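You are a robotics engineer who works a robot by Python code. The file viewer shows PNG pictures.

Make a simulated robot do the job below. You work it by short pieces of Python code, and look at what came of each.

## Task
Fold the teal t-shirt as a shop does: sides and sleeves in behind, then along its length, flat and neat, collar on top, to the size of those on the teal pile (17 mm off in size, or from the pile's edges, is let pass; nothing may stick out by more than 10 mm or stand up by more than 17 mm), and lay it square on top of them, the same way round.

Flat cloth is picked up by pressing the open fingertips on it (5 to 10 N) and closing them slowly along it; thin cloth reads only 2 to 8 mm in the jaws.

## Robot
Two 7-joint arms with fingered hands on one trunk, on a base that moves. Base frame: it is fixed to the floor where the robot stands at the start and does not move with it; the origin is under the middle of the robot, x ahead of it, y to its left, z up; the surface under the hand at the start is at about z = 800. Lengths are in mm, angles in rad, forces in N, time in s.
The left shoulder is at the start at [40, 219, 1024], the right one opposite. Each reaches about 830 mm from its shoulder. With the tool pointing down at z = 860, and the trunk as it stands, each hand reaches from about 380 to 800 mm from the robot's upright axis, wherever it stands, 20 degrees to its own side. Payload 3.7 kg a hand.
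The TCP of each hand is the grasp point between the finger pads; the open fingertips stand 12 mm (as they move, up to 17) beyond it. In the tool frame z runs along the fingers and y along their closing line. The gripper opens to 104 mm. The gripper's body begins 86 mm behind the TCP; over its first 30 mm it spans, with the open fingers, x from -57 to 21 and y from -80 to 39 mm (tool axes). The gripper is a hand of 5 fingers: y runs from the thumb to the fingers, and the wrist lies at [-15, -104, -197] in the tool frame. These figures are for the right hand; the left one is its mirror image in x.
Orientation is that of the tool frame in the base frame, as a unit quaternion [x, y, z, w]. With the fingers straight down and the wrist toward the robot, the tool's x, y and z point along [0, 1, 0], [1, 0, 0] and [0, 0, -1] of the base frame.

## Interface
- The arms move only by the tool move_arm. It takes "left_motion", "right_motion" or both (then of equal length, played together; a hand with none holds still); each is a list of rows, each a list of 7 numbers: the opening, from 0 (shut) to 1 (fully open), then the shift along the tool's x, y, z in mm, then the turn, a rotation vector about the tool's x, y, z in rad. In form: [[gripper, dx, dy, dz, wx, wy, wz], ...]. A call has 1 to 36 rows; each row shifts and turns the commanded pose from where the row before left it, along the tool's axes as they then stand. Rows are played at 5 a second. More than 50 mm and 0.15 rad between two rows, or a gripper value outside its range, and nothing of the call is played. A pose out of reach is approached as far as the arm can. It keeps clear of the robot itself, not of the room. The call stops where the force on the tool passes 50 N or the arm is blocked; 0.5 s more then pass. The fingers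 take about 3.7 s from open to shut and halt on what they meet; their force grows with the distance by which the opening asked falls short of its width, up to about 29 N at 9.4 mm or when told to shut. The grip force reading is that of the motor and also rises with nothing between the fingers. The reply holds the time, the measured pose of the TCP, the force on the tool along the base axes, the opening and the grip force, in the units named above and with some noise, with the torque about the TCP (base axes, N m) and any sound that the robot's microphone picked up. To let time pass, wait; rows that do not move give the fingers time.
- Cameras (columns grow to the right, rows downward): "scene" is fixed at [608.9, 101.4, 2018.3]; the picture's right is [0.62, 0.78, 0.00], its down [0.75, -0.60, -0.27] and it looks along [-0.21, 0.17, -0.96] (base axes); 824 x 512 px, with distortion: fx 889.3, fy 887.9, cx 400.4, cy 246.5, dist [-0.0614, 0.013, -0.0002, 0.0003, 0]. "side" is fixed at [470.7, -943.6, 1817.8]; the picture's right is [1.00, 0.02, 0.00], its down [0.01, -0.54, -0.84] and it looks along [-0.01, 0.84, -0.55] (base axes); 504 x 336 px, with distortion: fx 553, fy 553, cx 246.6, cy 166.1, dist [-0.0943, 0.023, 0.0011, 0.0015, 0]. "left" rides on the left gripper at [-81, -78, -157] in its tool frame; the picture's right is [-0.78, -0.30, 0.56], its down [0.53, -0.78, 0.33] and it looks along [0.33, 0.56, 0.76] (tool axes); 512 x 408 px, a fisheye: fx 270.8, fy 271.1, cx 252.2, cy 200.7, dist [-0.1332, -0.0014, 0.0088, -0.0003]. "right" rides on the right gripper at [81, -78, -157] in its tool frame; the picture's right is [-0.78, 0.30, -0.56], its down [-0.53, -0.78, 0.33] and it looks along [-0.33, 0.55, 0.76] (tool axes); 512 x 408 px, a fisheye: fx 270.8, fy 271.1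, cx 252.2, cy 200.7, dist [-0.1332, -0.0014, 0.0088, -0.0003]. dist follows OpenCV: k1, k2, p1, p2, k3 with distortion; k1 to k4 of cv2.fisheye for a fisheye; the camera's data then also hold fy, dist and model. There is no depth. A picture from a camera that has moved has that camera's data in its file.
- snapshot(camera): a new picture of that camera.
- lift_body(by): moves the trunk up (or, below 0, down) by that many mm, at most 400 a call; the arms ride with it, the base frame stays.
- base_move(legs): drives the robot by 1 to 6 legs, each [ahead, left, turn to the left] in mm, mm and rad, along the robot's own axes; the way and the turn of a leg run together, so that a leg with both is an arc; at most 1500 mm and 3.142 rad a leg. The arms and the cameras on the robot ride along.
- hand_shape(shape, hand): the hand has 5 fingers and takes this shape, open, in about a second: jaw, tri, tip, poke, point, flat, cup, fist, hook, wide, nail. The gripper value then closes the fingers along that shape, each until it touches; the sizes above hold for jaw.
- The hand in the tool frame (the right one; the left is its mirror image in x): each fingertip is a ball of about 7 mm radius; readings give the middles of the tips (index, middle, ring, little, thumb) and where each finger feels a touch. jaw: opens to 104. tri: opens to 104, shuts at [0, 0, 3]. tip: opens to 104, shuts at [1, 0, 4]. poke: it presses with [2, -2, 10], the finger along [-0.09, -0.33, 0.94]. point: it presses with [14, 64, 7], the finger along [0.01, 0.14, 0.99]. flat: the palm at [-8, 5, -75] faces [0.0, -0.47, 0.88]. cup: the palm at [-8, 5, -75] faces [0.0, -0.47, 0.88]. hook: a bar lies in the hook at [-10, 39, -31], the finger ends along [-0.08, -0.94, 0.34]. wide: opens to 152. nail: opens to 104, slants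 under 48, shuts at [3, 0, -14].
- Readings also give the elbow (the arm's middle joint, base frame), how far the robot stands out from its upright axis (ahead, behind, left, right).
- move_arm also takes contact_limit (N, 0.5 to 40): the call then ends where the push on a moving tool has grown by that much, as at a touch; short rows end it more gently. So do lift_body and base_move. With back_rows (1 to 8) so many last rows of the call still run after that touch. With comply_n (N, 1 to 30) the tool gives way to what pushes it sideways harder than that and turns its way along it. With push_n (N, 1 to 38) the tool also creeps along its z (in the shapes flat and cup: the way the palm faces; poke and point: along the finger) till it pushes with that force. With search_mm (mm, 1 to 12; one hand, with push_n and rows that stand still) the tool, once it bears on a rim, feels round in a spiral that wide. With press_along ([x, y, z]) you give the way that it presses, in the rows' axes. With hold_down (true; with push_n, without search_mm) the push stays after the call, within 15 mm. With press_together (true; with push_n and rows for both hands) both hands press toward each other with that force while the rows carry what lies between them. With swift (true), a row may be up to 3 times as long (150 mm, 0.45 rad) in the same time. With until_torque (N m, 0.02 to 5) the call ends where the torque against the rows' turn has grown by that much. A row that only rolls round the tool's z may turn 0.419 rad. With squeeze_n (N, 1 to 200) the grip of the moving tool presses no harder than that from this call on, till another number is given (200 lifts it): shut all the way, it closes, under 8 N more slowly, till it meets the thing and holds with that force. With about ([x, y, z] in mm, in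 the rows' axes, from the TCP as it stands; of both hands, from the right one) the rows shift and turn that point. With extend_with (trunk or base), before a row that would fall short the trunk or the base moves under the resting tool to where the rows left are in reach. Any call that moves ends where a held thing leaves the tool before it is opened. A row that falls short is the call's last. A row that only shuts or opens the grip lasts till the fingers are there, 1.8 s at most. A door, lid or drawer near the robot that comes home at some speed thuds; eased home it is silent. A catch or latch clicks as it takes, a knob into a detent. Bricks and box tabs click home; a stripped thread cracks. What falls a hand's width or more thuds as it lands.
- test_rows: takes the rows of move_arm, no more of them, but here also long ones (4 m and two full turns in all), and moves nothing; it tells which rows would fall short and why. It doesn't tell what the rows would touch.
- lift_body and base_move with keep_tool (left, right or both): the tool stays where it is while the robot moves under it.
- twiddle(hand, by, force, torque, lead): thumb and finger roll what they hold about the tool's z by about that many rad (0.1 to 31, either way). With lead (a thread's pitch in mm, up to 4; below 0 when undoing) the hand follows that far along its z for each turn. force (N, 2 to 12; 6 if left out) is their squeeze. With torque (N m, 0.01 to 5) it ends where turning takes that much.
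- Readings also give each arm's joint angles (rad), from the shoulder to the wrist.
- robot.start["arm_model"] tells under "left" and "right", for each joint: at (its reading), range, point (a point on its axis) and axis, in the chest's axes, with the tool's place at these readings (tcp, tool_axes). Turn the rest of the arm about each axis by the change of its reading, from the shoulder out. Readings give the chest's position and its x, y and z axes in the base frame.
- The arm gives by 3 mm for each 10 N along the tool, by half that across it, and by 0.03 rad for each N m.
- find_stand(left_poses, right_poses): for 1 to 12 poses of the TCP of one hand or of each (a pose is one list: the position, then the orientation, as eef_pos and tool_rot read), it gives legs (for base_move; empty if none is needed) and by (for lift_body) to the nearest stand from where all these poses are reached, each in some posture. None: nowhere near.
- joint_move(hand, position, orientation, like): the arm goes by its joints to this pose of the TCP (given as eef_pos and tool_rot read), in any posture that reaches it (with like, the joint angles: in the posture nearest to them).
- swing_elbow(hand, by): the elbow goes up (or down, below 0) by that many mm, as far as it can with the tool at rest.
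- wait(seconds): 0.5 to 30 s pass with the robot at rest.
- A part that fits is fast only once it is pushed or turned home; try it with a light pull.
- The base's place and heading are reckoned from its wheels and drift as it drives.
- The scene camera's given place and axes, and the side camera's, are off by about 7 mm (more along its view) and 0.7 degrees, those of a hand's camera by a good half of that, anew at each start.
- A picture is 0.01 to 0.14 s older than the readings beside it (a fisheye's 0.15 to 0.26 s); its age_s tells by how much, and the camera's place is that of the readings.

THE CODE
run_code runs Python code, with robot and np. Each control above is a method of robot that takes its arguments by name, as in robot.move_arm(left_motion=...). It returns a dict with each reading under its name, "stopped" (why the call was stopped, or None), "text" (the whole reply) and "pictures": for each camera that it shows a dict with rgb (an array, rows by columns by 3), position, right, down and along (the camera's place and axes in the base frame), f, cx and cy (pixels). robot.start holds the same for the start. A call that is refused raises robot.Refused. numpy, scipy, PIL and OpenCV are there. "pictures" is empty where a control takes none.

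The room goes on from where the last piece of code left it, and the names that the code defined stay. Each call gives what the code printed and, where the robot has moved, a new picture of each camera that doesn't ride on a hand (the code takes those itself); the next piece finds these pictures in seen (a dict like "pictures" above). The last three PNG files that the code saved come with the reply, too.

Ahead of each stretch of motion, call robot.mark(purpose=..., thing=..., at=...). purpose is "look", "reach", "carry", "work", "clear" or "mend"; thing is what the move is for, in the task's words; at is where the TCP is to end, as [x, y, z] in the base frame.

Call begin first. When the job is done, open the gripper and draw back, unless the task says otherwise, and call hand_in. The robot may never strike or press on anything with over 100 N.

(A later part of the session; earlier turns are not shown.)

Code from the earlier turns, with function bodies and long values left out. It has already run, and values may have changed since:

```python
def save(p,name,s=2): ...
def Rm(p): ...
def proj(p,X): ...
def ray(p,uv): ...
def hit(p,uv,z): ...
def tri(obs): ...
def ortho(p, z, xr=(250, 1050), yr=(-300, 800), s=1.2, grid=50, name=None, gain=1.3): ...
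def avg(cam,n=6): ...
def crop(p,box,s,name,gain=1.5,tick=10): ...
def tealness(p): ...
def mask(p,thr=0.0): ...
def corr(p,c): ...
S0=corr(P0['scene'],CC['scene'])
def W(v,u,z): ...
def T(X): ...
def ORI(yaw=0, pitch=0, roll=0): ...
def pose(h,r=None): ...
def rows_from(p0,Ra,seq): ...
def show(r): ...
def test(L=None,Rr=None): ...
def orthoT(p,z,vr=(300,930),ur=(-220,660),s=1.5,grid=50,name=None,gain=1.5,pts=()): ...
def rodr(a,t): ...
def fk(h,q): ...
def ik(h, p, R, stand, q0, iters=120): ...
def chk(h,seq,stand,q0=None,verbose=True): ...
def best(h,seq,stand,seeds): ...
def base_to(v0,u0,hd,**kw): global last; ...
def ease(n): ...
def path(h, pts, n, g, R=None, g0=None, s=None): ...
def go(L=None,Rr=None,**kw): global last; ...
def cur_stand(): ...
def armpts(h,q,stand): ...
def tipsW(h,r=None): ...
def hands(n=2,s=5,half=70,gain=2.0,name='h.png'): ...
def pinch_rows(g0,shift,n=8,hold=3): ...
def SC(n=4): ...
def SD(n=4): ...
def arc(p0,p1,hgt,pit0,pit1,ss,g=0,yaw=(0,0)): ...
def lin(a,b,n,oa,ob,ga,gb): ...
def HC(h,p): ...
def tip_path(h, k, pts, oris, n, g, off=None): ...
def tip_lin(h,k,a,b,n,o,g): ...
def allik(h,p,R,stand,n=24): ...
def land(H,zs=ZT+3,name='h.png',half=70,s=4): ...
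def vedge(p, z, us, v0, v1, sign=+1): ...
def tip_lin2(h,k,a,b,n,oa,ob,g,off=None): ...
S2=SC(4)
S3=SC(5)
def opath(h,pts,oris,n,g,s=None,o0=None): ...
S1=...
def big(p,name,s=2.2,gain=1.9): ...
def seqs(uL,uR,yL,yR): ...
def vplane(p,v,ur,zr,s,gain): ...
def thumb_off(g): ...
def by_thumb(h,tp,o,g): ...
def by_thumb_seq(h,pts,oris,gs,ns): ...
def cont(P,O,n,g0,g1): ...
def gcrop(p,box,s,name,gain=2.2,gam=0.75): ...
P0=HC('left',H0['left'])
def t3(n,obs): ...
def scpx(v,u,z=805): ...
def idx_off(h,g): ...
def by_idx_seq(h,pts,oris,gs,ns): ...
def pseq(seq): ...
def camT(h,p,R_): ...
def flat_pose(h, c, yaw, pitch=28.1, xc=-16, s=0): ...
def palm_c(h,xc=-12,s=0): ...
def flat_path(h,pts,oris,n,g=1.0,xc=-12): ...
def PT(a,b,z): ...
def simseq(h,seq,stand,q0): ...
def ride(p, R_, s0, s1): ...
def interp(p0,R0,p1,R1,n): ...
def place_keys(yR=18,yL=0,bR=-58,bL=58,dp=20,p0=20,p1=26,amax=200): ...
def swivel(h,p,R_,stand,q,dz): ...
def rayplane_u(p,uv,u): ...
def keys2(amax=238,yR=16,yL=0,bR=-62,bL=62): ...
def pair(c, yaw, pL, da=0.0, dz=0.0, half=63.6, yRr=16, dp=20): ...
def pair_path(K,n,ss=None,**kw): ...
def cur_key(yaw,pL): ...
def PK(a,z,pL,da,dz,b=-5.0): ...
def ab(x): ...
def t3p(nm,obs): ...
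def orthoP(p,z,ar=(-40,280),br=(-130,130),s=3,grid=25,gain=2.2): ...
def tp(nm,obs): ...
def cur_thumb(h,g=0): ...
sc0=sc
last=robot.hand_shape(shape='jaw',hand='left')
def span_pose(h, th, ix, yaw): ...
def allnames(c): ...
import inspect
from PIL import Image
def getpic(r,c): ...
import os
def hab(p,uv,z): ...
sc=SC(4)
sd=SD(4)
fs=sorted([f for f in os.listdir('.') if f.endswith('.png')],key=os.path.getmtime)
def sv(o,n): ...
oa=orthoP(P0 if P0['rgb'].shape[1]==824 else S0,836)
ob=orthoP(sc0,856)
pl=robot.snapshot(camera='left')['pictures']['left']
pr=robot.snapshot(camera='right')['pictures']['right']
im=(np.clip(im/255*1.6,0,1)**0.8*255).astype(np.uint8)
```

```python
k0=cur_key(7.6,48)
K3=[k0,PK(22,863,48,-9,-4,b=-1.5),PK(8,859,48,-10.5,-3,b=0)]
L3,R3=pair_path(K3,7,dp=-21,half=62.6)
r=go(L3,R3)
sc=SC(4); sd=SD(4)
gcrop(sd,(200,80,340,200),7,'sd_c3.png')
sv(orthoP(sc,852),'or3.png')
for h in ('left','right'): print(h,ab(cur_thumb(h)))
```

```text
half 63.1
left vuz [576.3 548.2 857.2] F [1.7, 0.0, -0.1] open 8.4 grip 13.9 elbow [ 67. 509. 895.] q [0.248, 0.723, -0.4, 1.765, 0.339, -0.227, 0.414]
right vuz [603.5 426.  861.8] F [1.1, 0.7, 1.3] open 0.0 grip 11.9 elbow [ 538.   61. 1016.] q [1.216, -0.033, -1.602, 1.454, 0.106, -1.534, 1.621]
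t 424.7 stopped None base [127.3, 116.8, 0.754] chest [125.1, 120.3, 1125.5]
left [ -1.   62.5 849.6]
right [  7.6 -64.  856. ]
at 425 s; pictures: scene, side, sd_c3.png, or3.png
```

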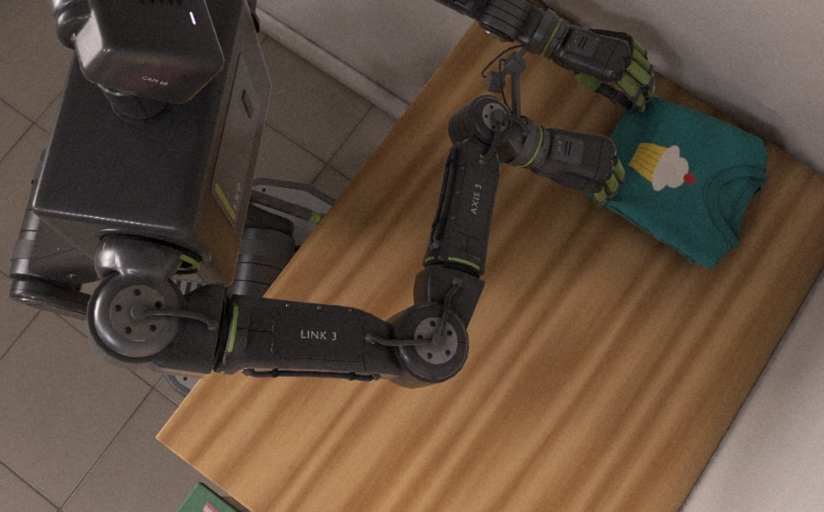

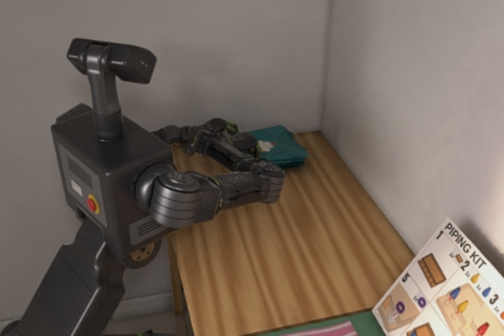

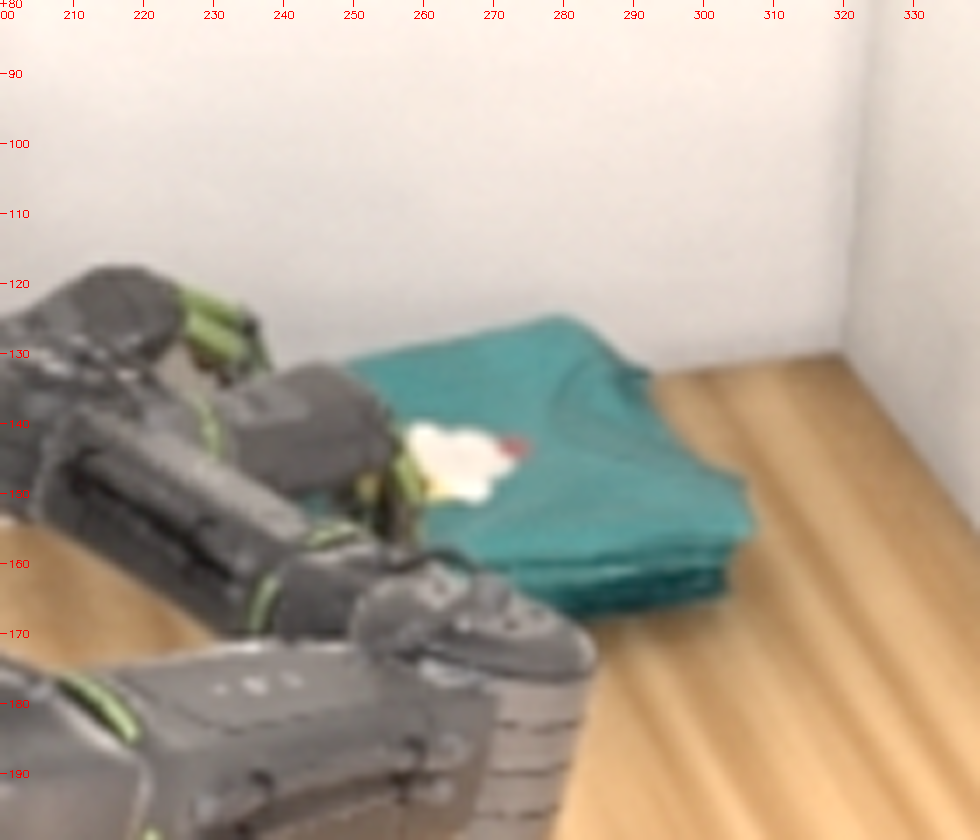

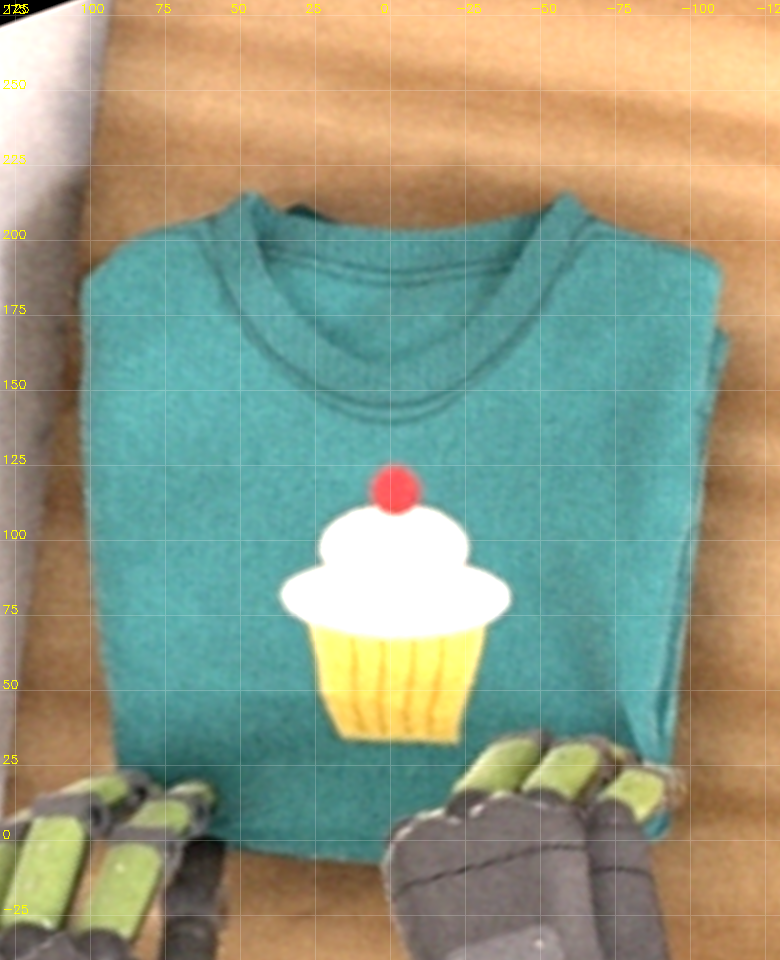

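```python
im=np.vstack([np.hstack([S0['rgb'],S1['rgb']]),np.hstack([S2['rgb'],S3['rgb']])]).astype(np.uint8)
Image.fromarray(im).save('old.png')
import glob
print(os.listdir('..'),[f for f in os.listdir('.') if not f.endswith('.png')][:50])
tp('sh R',[(sc,(712,268.5)),(sd,(307,156))])
gcrop(sc,(560,60,824,320),4,'sc_c3.png')
```

```text
['start0'] ['now.json', '.link', '.new', '.mark', '.shown', 'printed.txt', 'pics']
sh R abz [ 195.9 -104.   843.6] [[-0.3, -0.4], [0.2, 0.0]]
at 425 s; pictures: old.png, sc_c3.png
```

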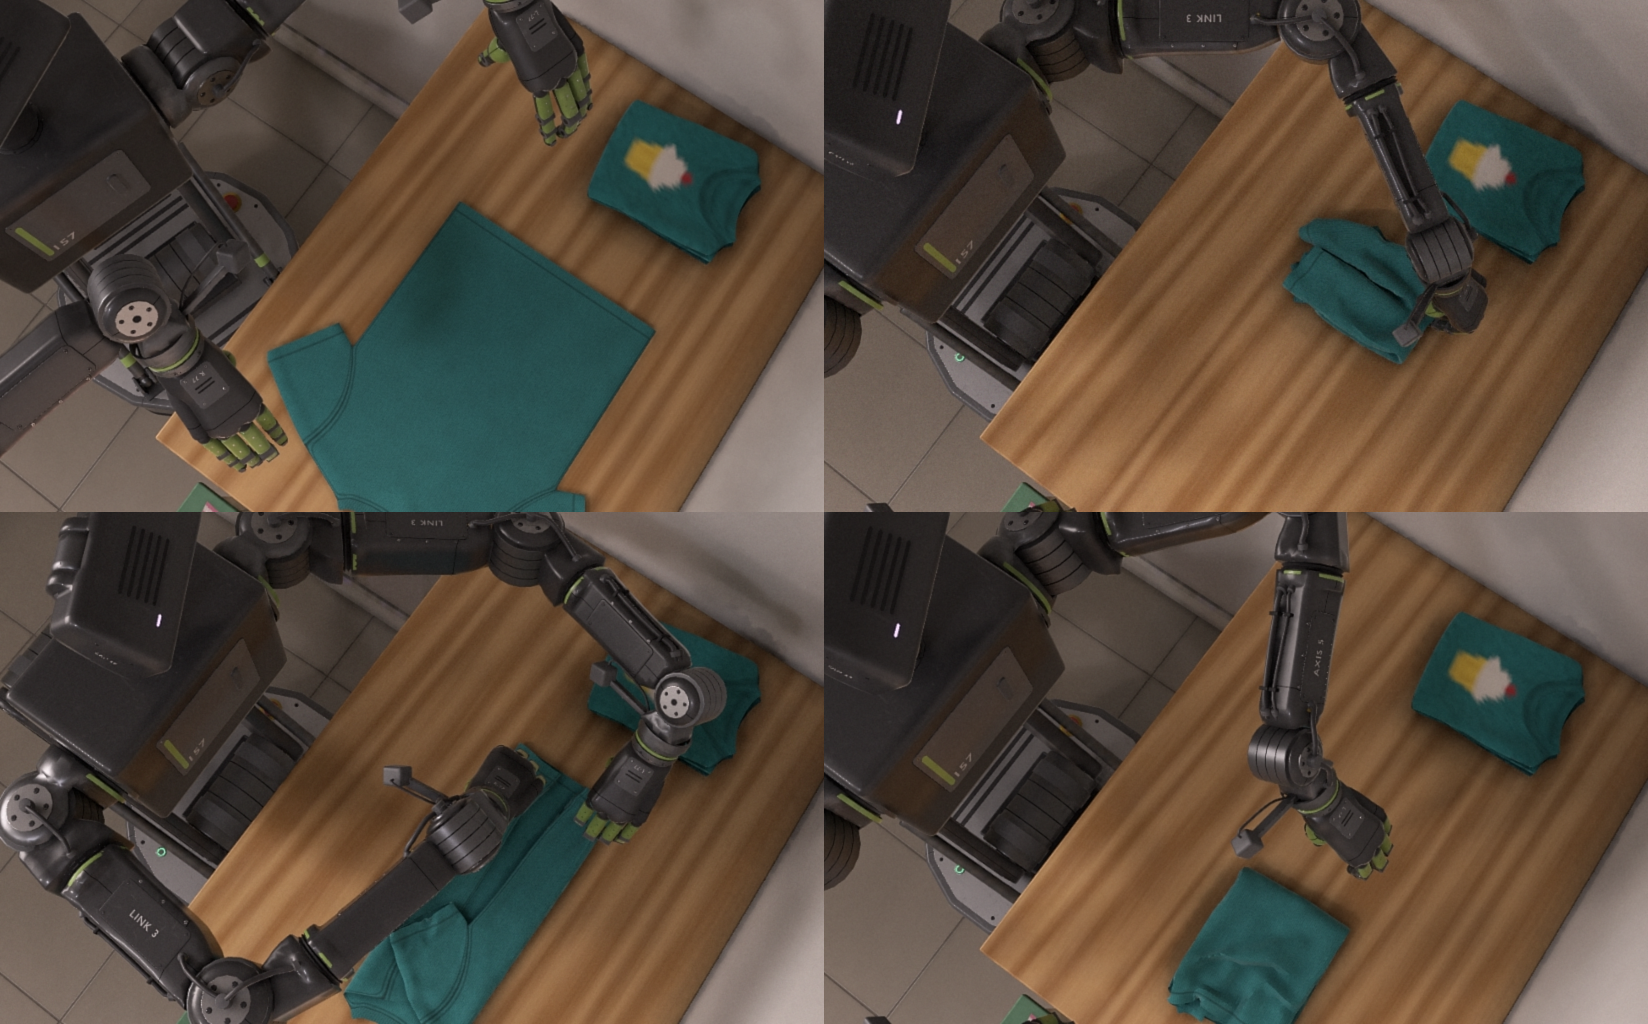

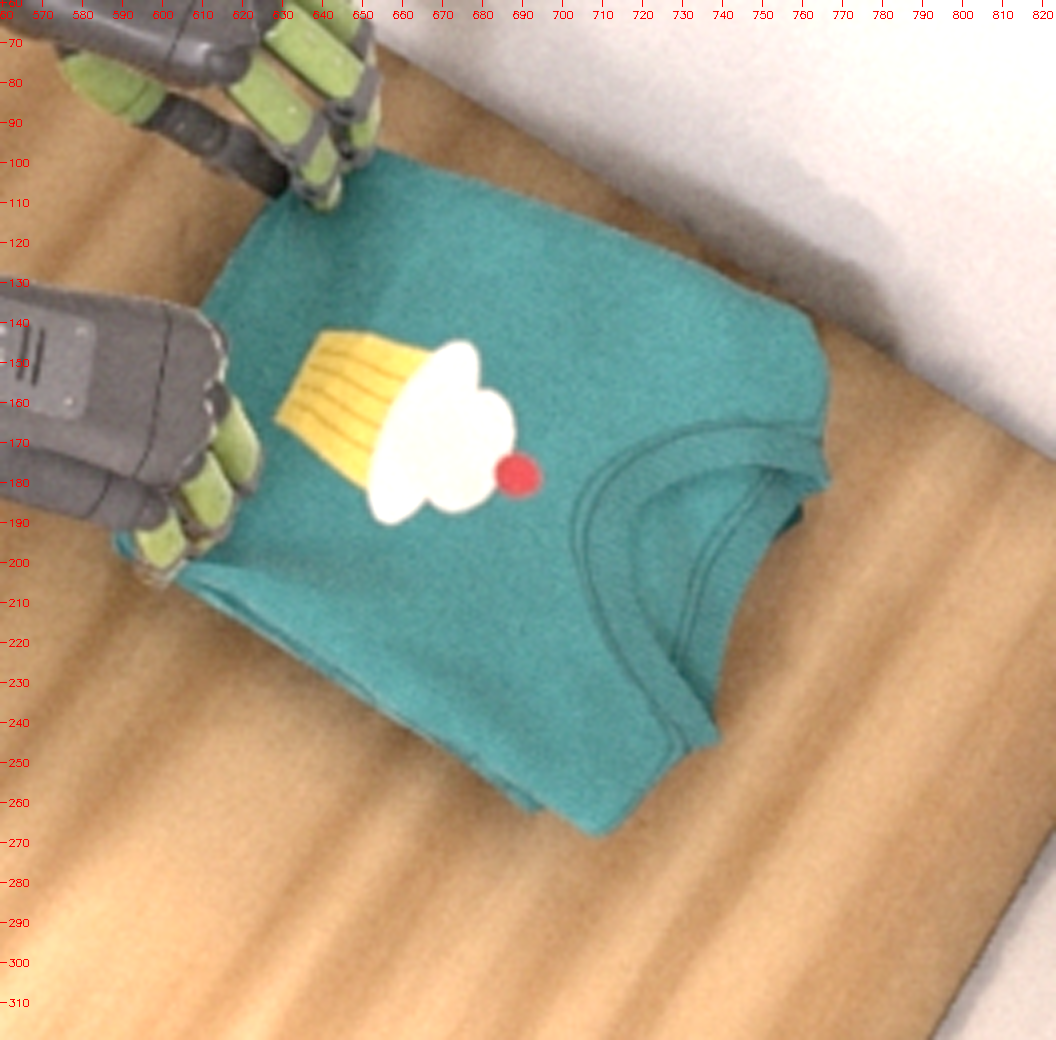

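```python
fs=sorted(glob.glob('pics/*'),key=os.path.getmtime)
print(len(fs)); print([os.path.basename(f) for f in fs[:10]]); print([os.path.basename(f) for f in fs[-30:]])
```

```text
4042
['213_right.png', '893_side.png', '171_side.png', '1335_left.png', '986_left.png', '753_left.json', '645_scene.json', '932_side.png', '784_left.json', '220_scene.json']
['932_side.json', '1224_right.json', '683_scene.json', '683_scene.png', '1793_scene.png', '045_right.png', '1906_left.png', '1516_side.png', '729_right.json', '1074_scene.json', '871_left.png', '1909_left.png', '923_side.png', '854_side.json', '1487_left.png', '085_scene.json', '1158_left.json', '1003_side.png', '636_scene.png', '1410_right.png', '1977_side.png', '1159_left.png', '1856_left.png', '2010_scene.json', '1979_right.png', '439_right.json', '1297_left.json', '2052_side.png', '793_scene.json', '1469_left.png']
at 425 s; pictures: none, as the robot has not moved
```

```python
import re
from PIL import ImageDraw
sn=sorted([int(re.match(r'(\d+)_',os.path.basename(f)).group(1)) for f in glob.glob('pics/*_scene.png')])
print(len(sn),sn[0],sn[-1])
def ld(n,c='scene'): 
    f='pics/%03d_%s.png'%(n,c); return np.array(Image.open(f).convert('RGB'))
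# keep pictures that differ from the previous kept
keep=[];prev=None
for n in sn:
    a=np.array(Image.fromarray(ld(n)).resize((103,64),Image.BOX)).astype(float)
    a=a/a.mean()
    if prev is None or np.abs(a-prev).mean()>0.03: keep.append(n); prev=a
print(len(keep),keep)
def sheet(ns,name,cols=6,w=330,box=(200,60,824,512)):
    h=int(w*(box[3]-box[1])/(box[2]-box[0])); rows=(len(ns)+cols-1)//cols
    S=Image.new('RGB',(cols*w,rows*h))
    for i,n in enumerate(ns):
        im=Image.fromarray((np.clip(ld(n)/255*1.5,0,1)**0.85*255).astype(np.uint8)).crop(box).resize((w,h),Image.LANCZOS); ImageDraw.Draw(im).text((4,4),str(n),fill=(255,255,0))
        S.paste(im,((i%cols)*w,(i//cols)*h))
    S.save(name)
m=(len(keep)+2)//3
for j in range(3): sheet(keep[j*m:(j+1)*m],'sheet%d.png'%j)
```

```text
572 0 2075
110 [0, 37, 46, 53, 59, 67, 71, 77, 83, 107, 115, 123, 135, 143, 149, 163, 169, 177, 185, 193, 216, 225, 234, 246, 263, 271, 278, 282, 294, 302, 313, 320, 344, 349, 353, 358, 376, 384, 396, 423, 452, 460, 472, 490, 501, 504, 506, 518, 534, 565, 599, 608, 621, 636, 645, 677, 704, 762, 779, 789, 810, 819, 845, 854, 862, 881, 895, 915, 932, 941, 954, 969, 980, 991, 1003, 1014, 1031, 1039, 1056, 1071, 1083, 1127, 1149, 1213, 1227, 1243, 1259, 1311, 1351, 1358, 1372, 1391, 1435, 1457, 1481, 1520, 1543, 1579, 1606, 1630, 1676, 1747, 1785, 1813, 1889, 1973, 1999, 2047, 2055, 2067]
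at 425 s; pictures: sheet0.png, sheet1.png, sheet2.png
```

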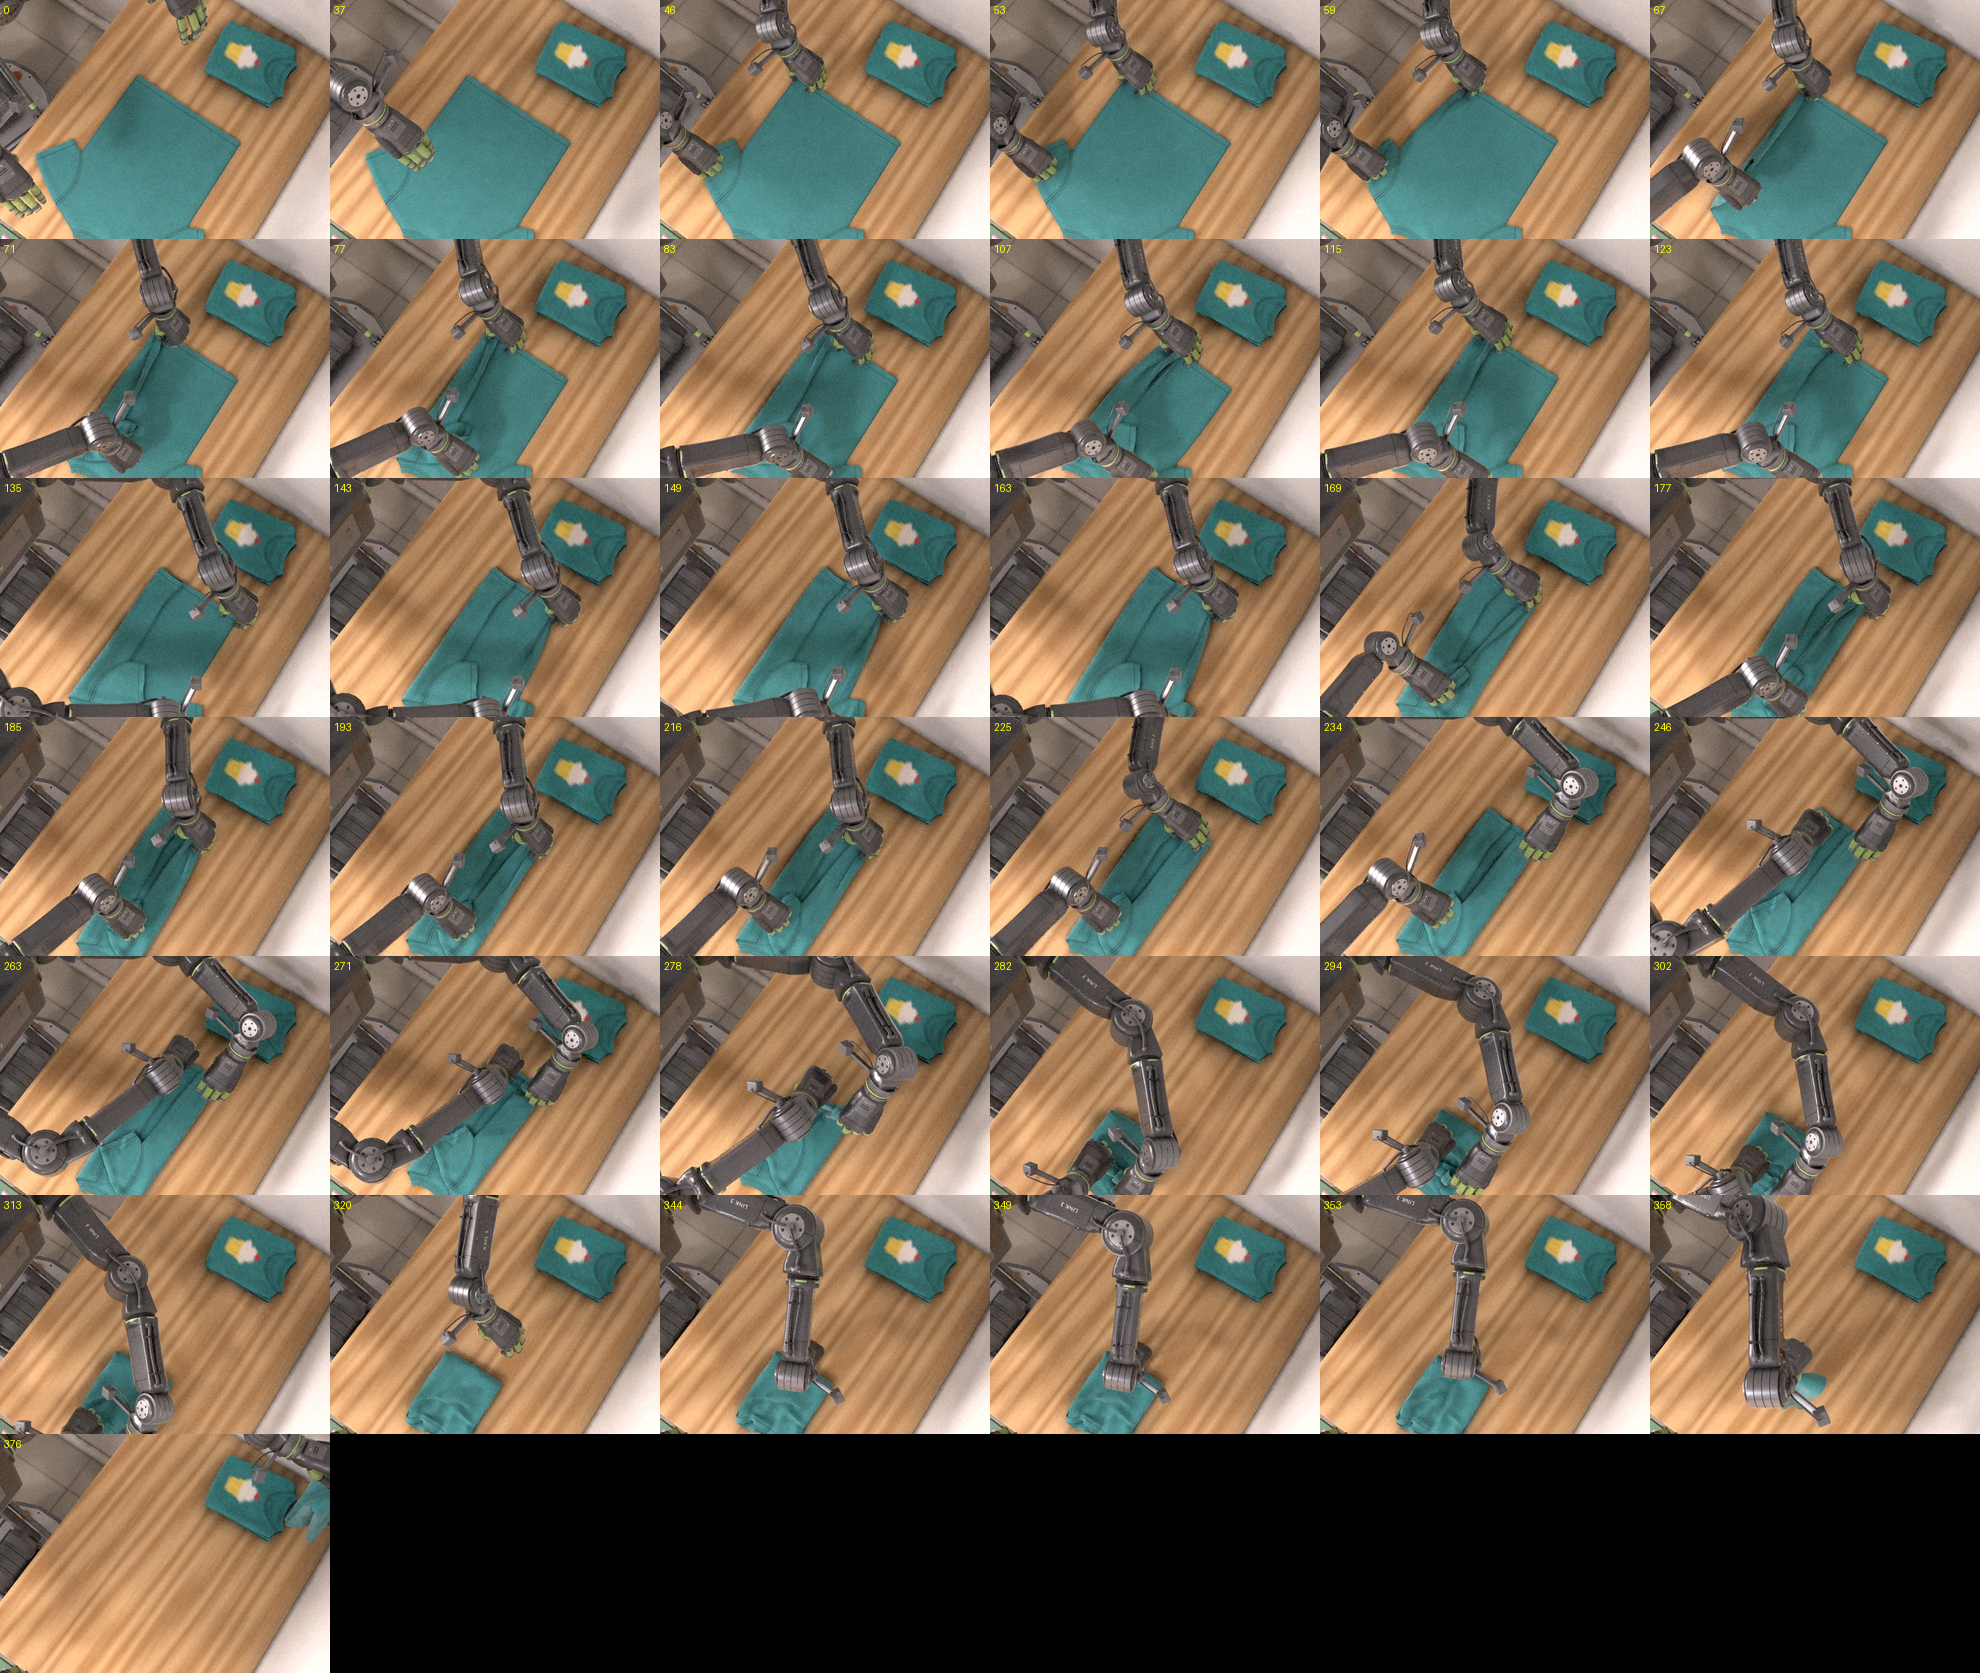

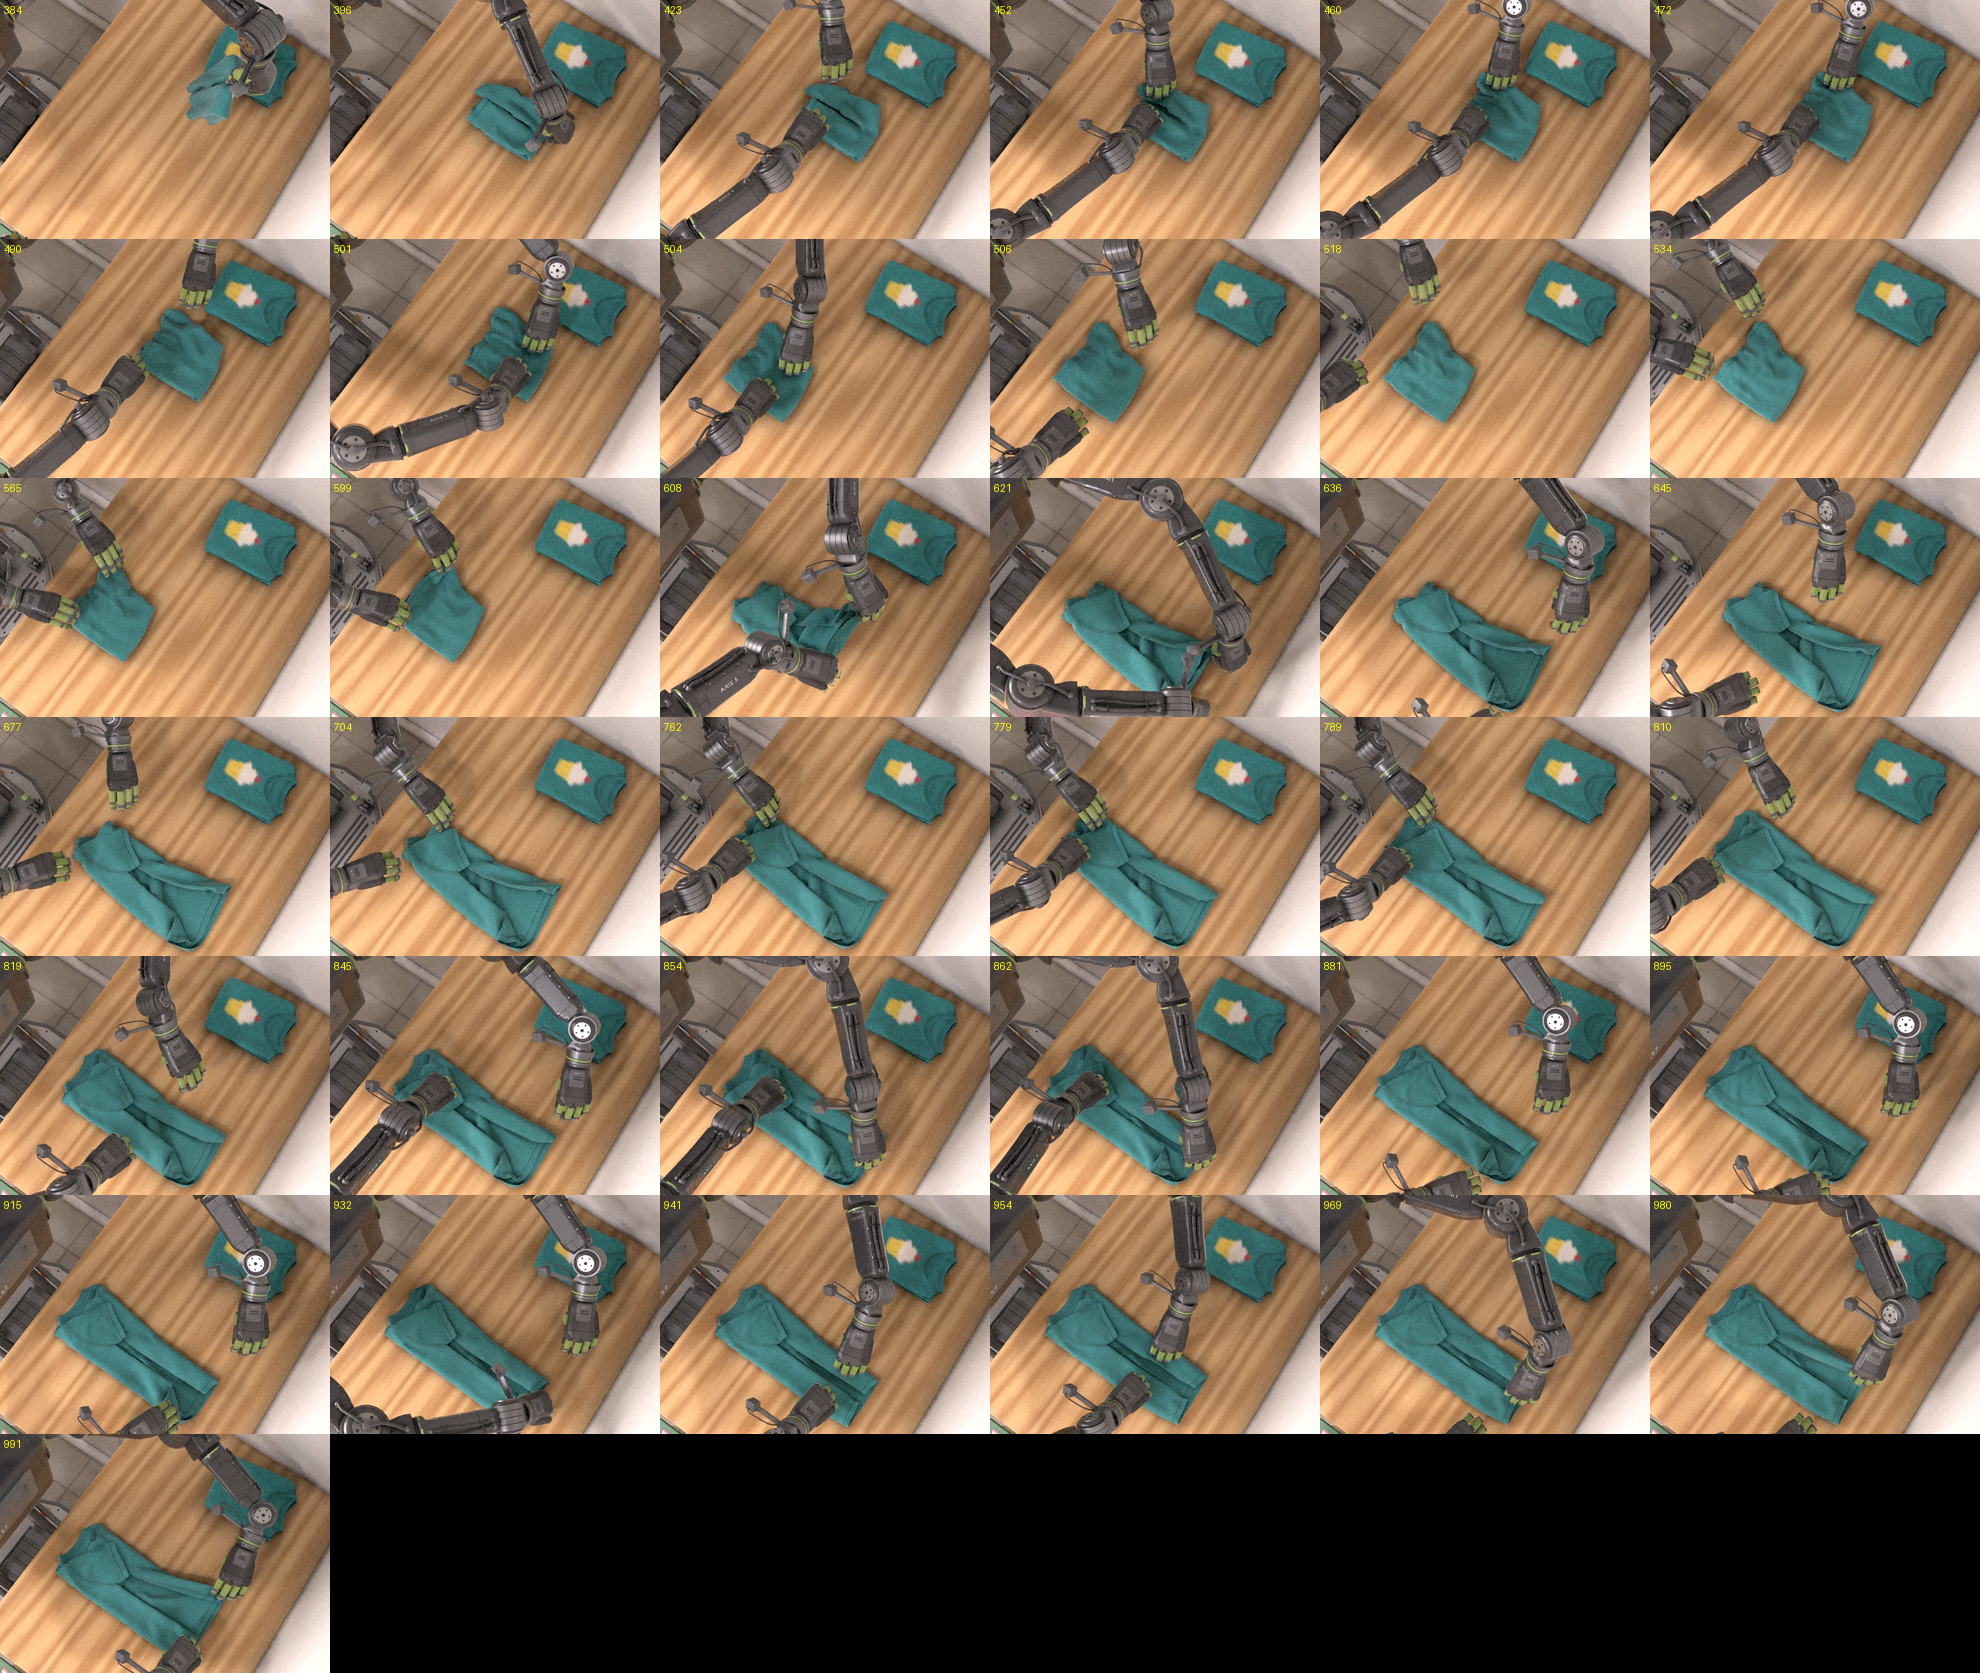

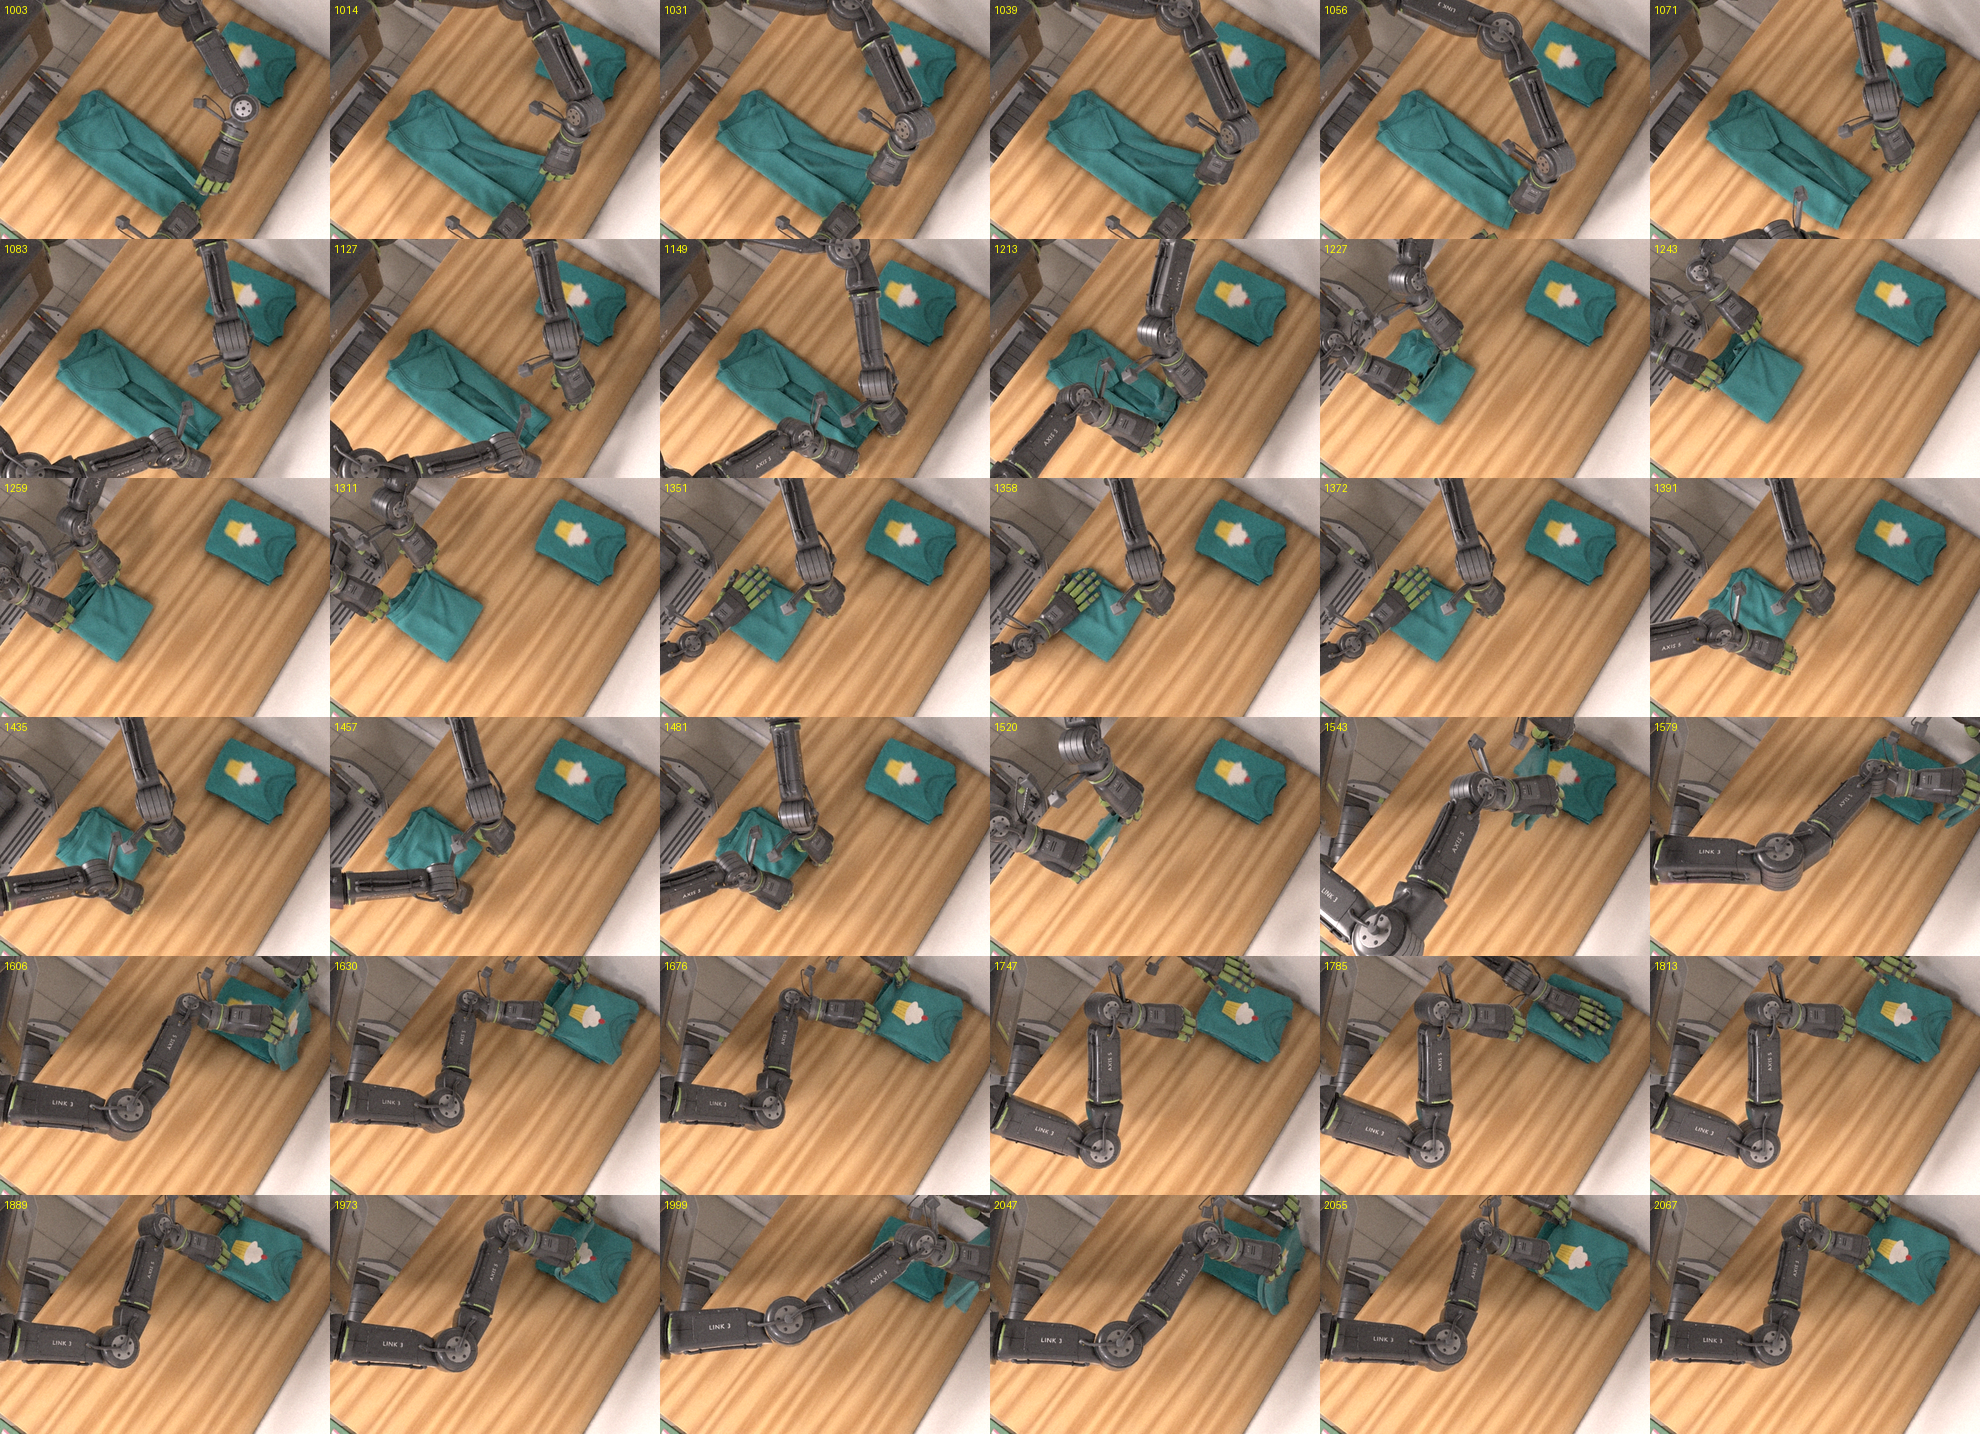

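```python
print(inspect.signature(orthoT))
def old(n,k=4):
    ns=[m for m in sn if m>=n][:k]
    p=dict(sc); p['rgb']=np.mean([ld(m) for m in ns],axis=0).astype(np.uint8); return p,ns
p1,ns=old(1071,3); print(ns)
o=orthoT(p1,803,(290,760),(0,330),s=3) if True else None
sv(o,'old1.png')
p2,ns=old(1813,3); print(ns)
sv(np.hstack([np.array(orthoP(p2,852)),np.array(orthoP(sc,852))]),'cmp2.png')
```

```text
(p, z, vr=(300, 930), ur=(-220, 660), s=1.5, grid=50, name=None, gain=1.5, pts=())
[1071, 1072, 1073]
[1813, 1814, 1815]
at 425 s; pictures: old1.png, cmp2.png
```

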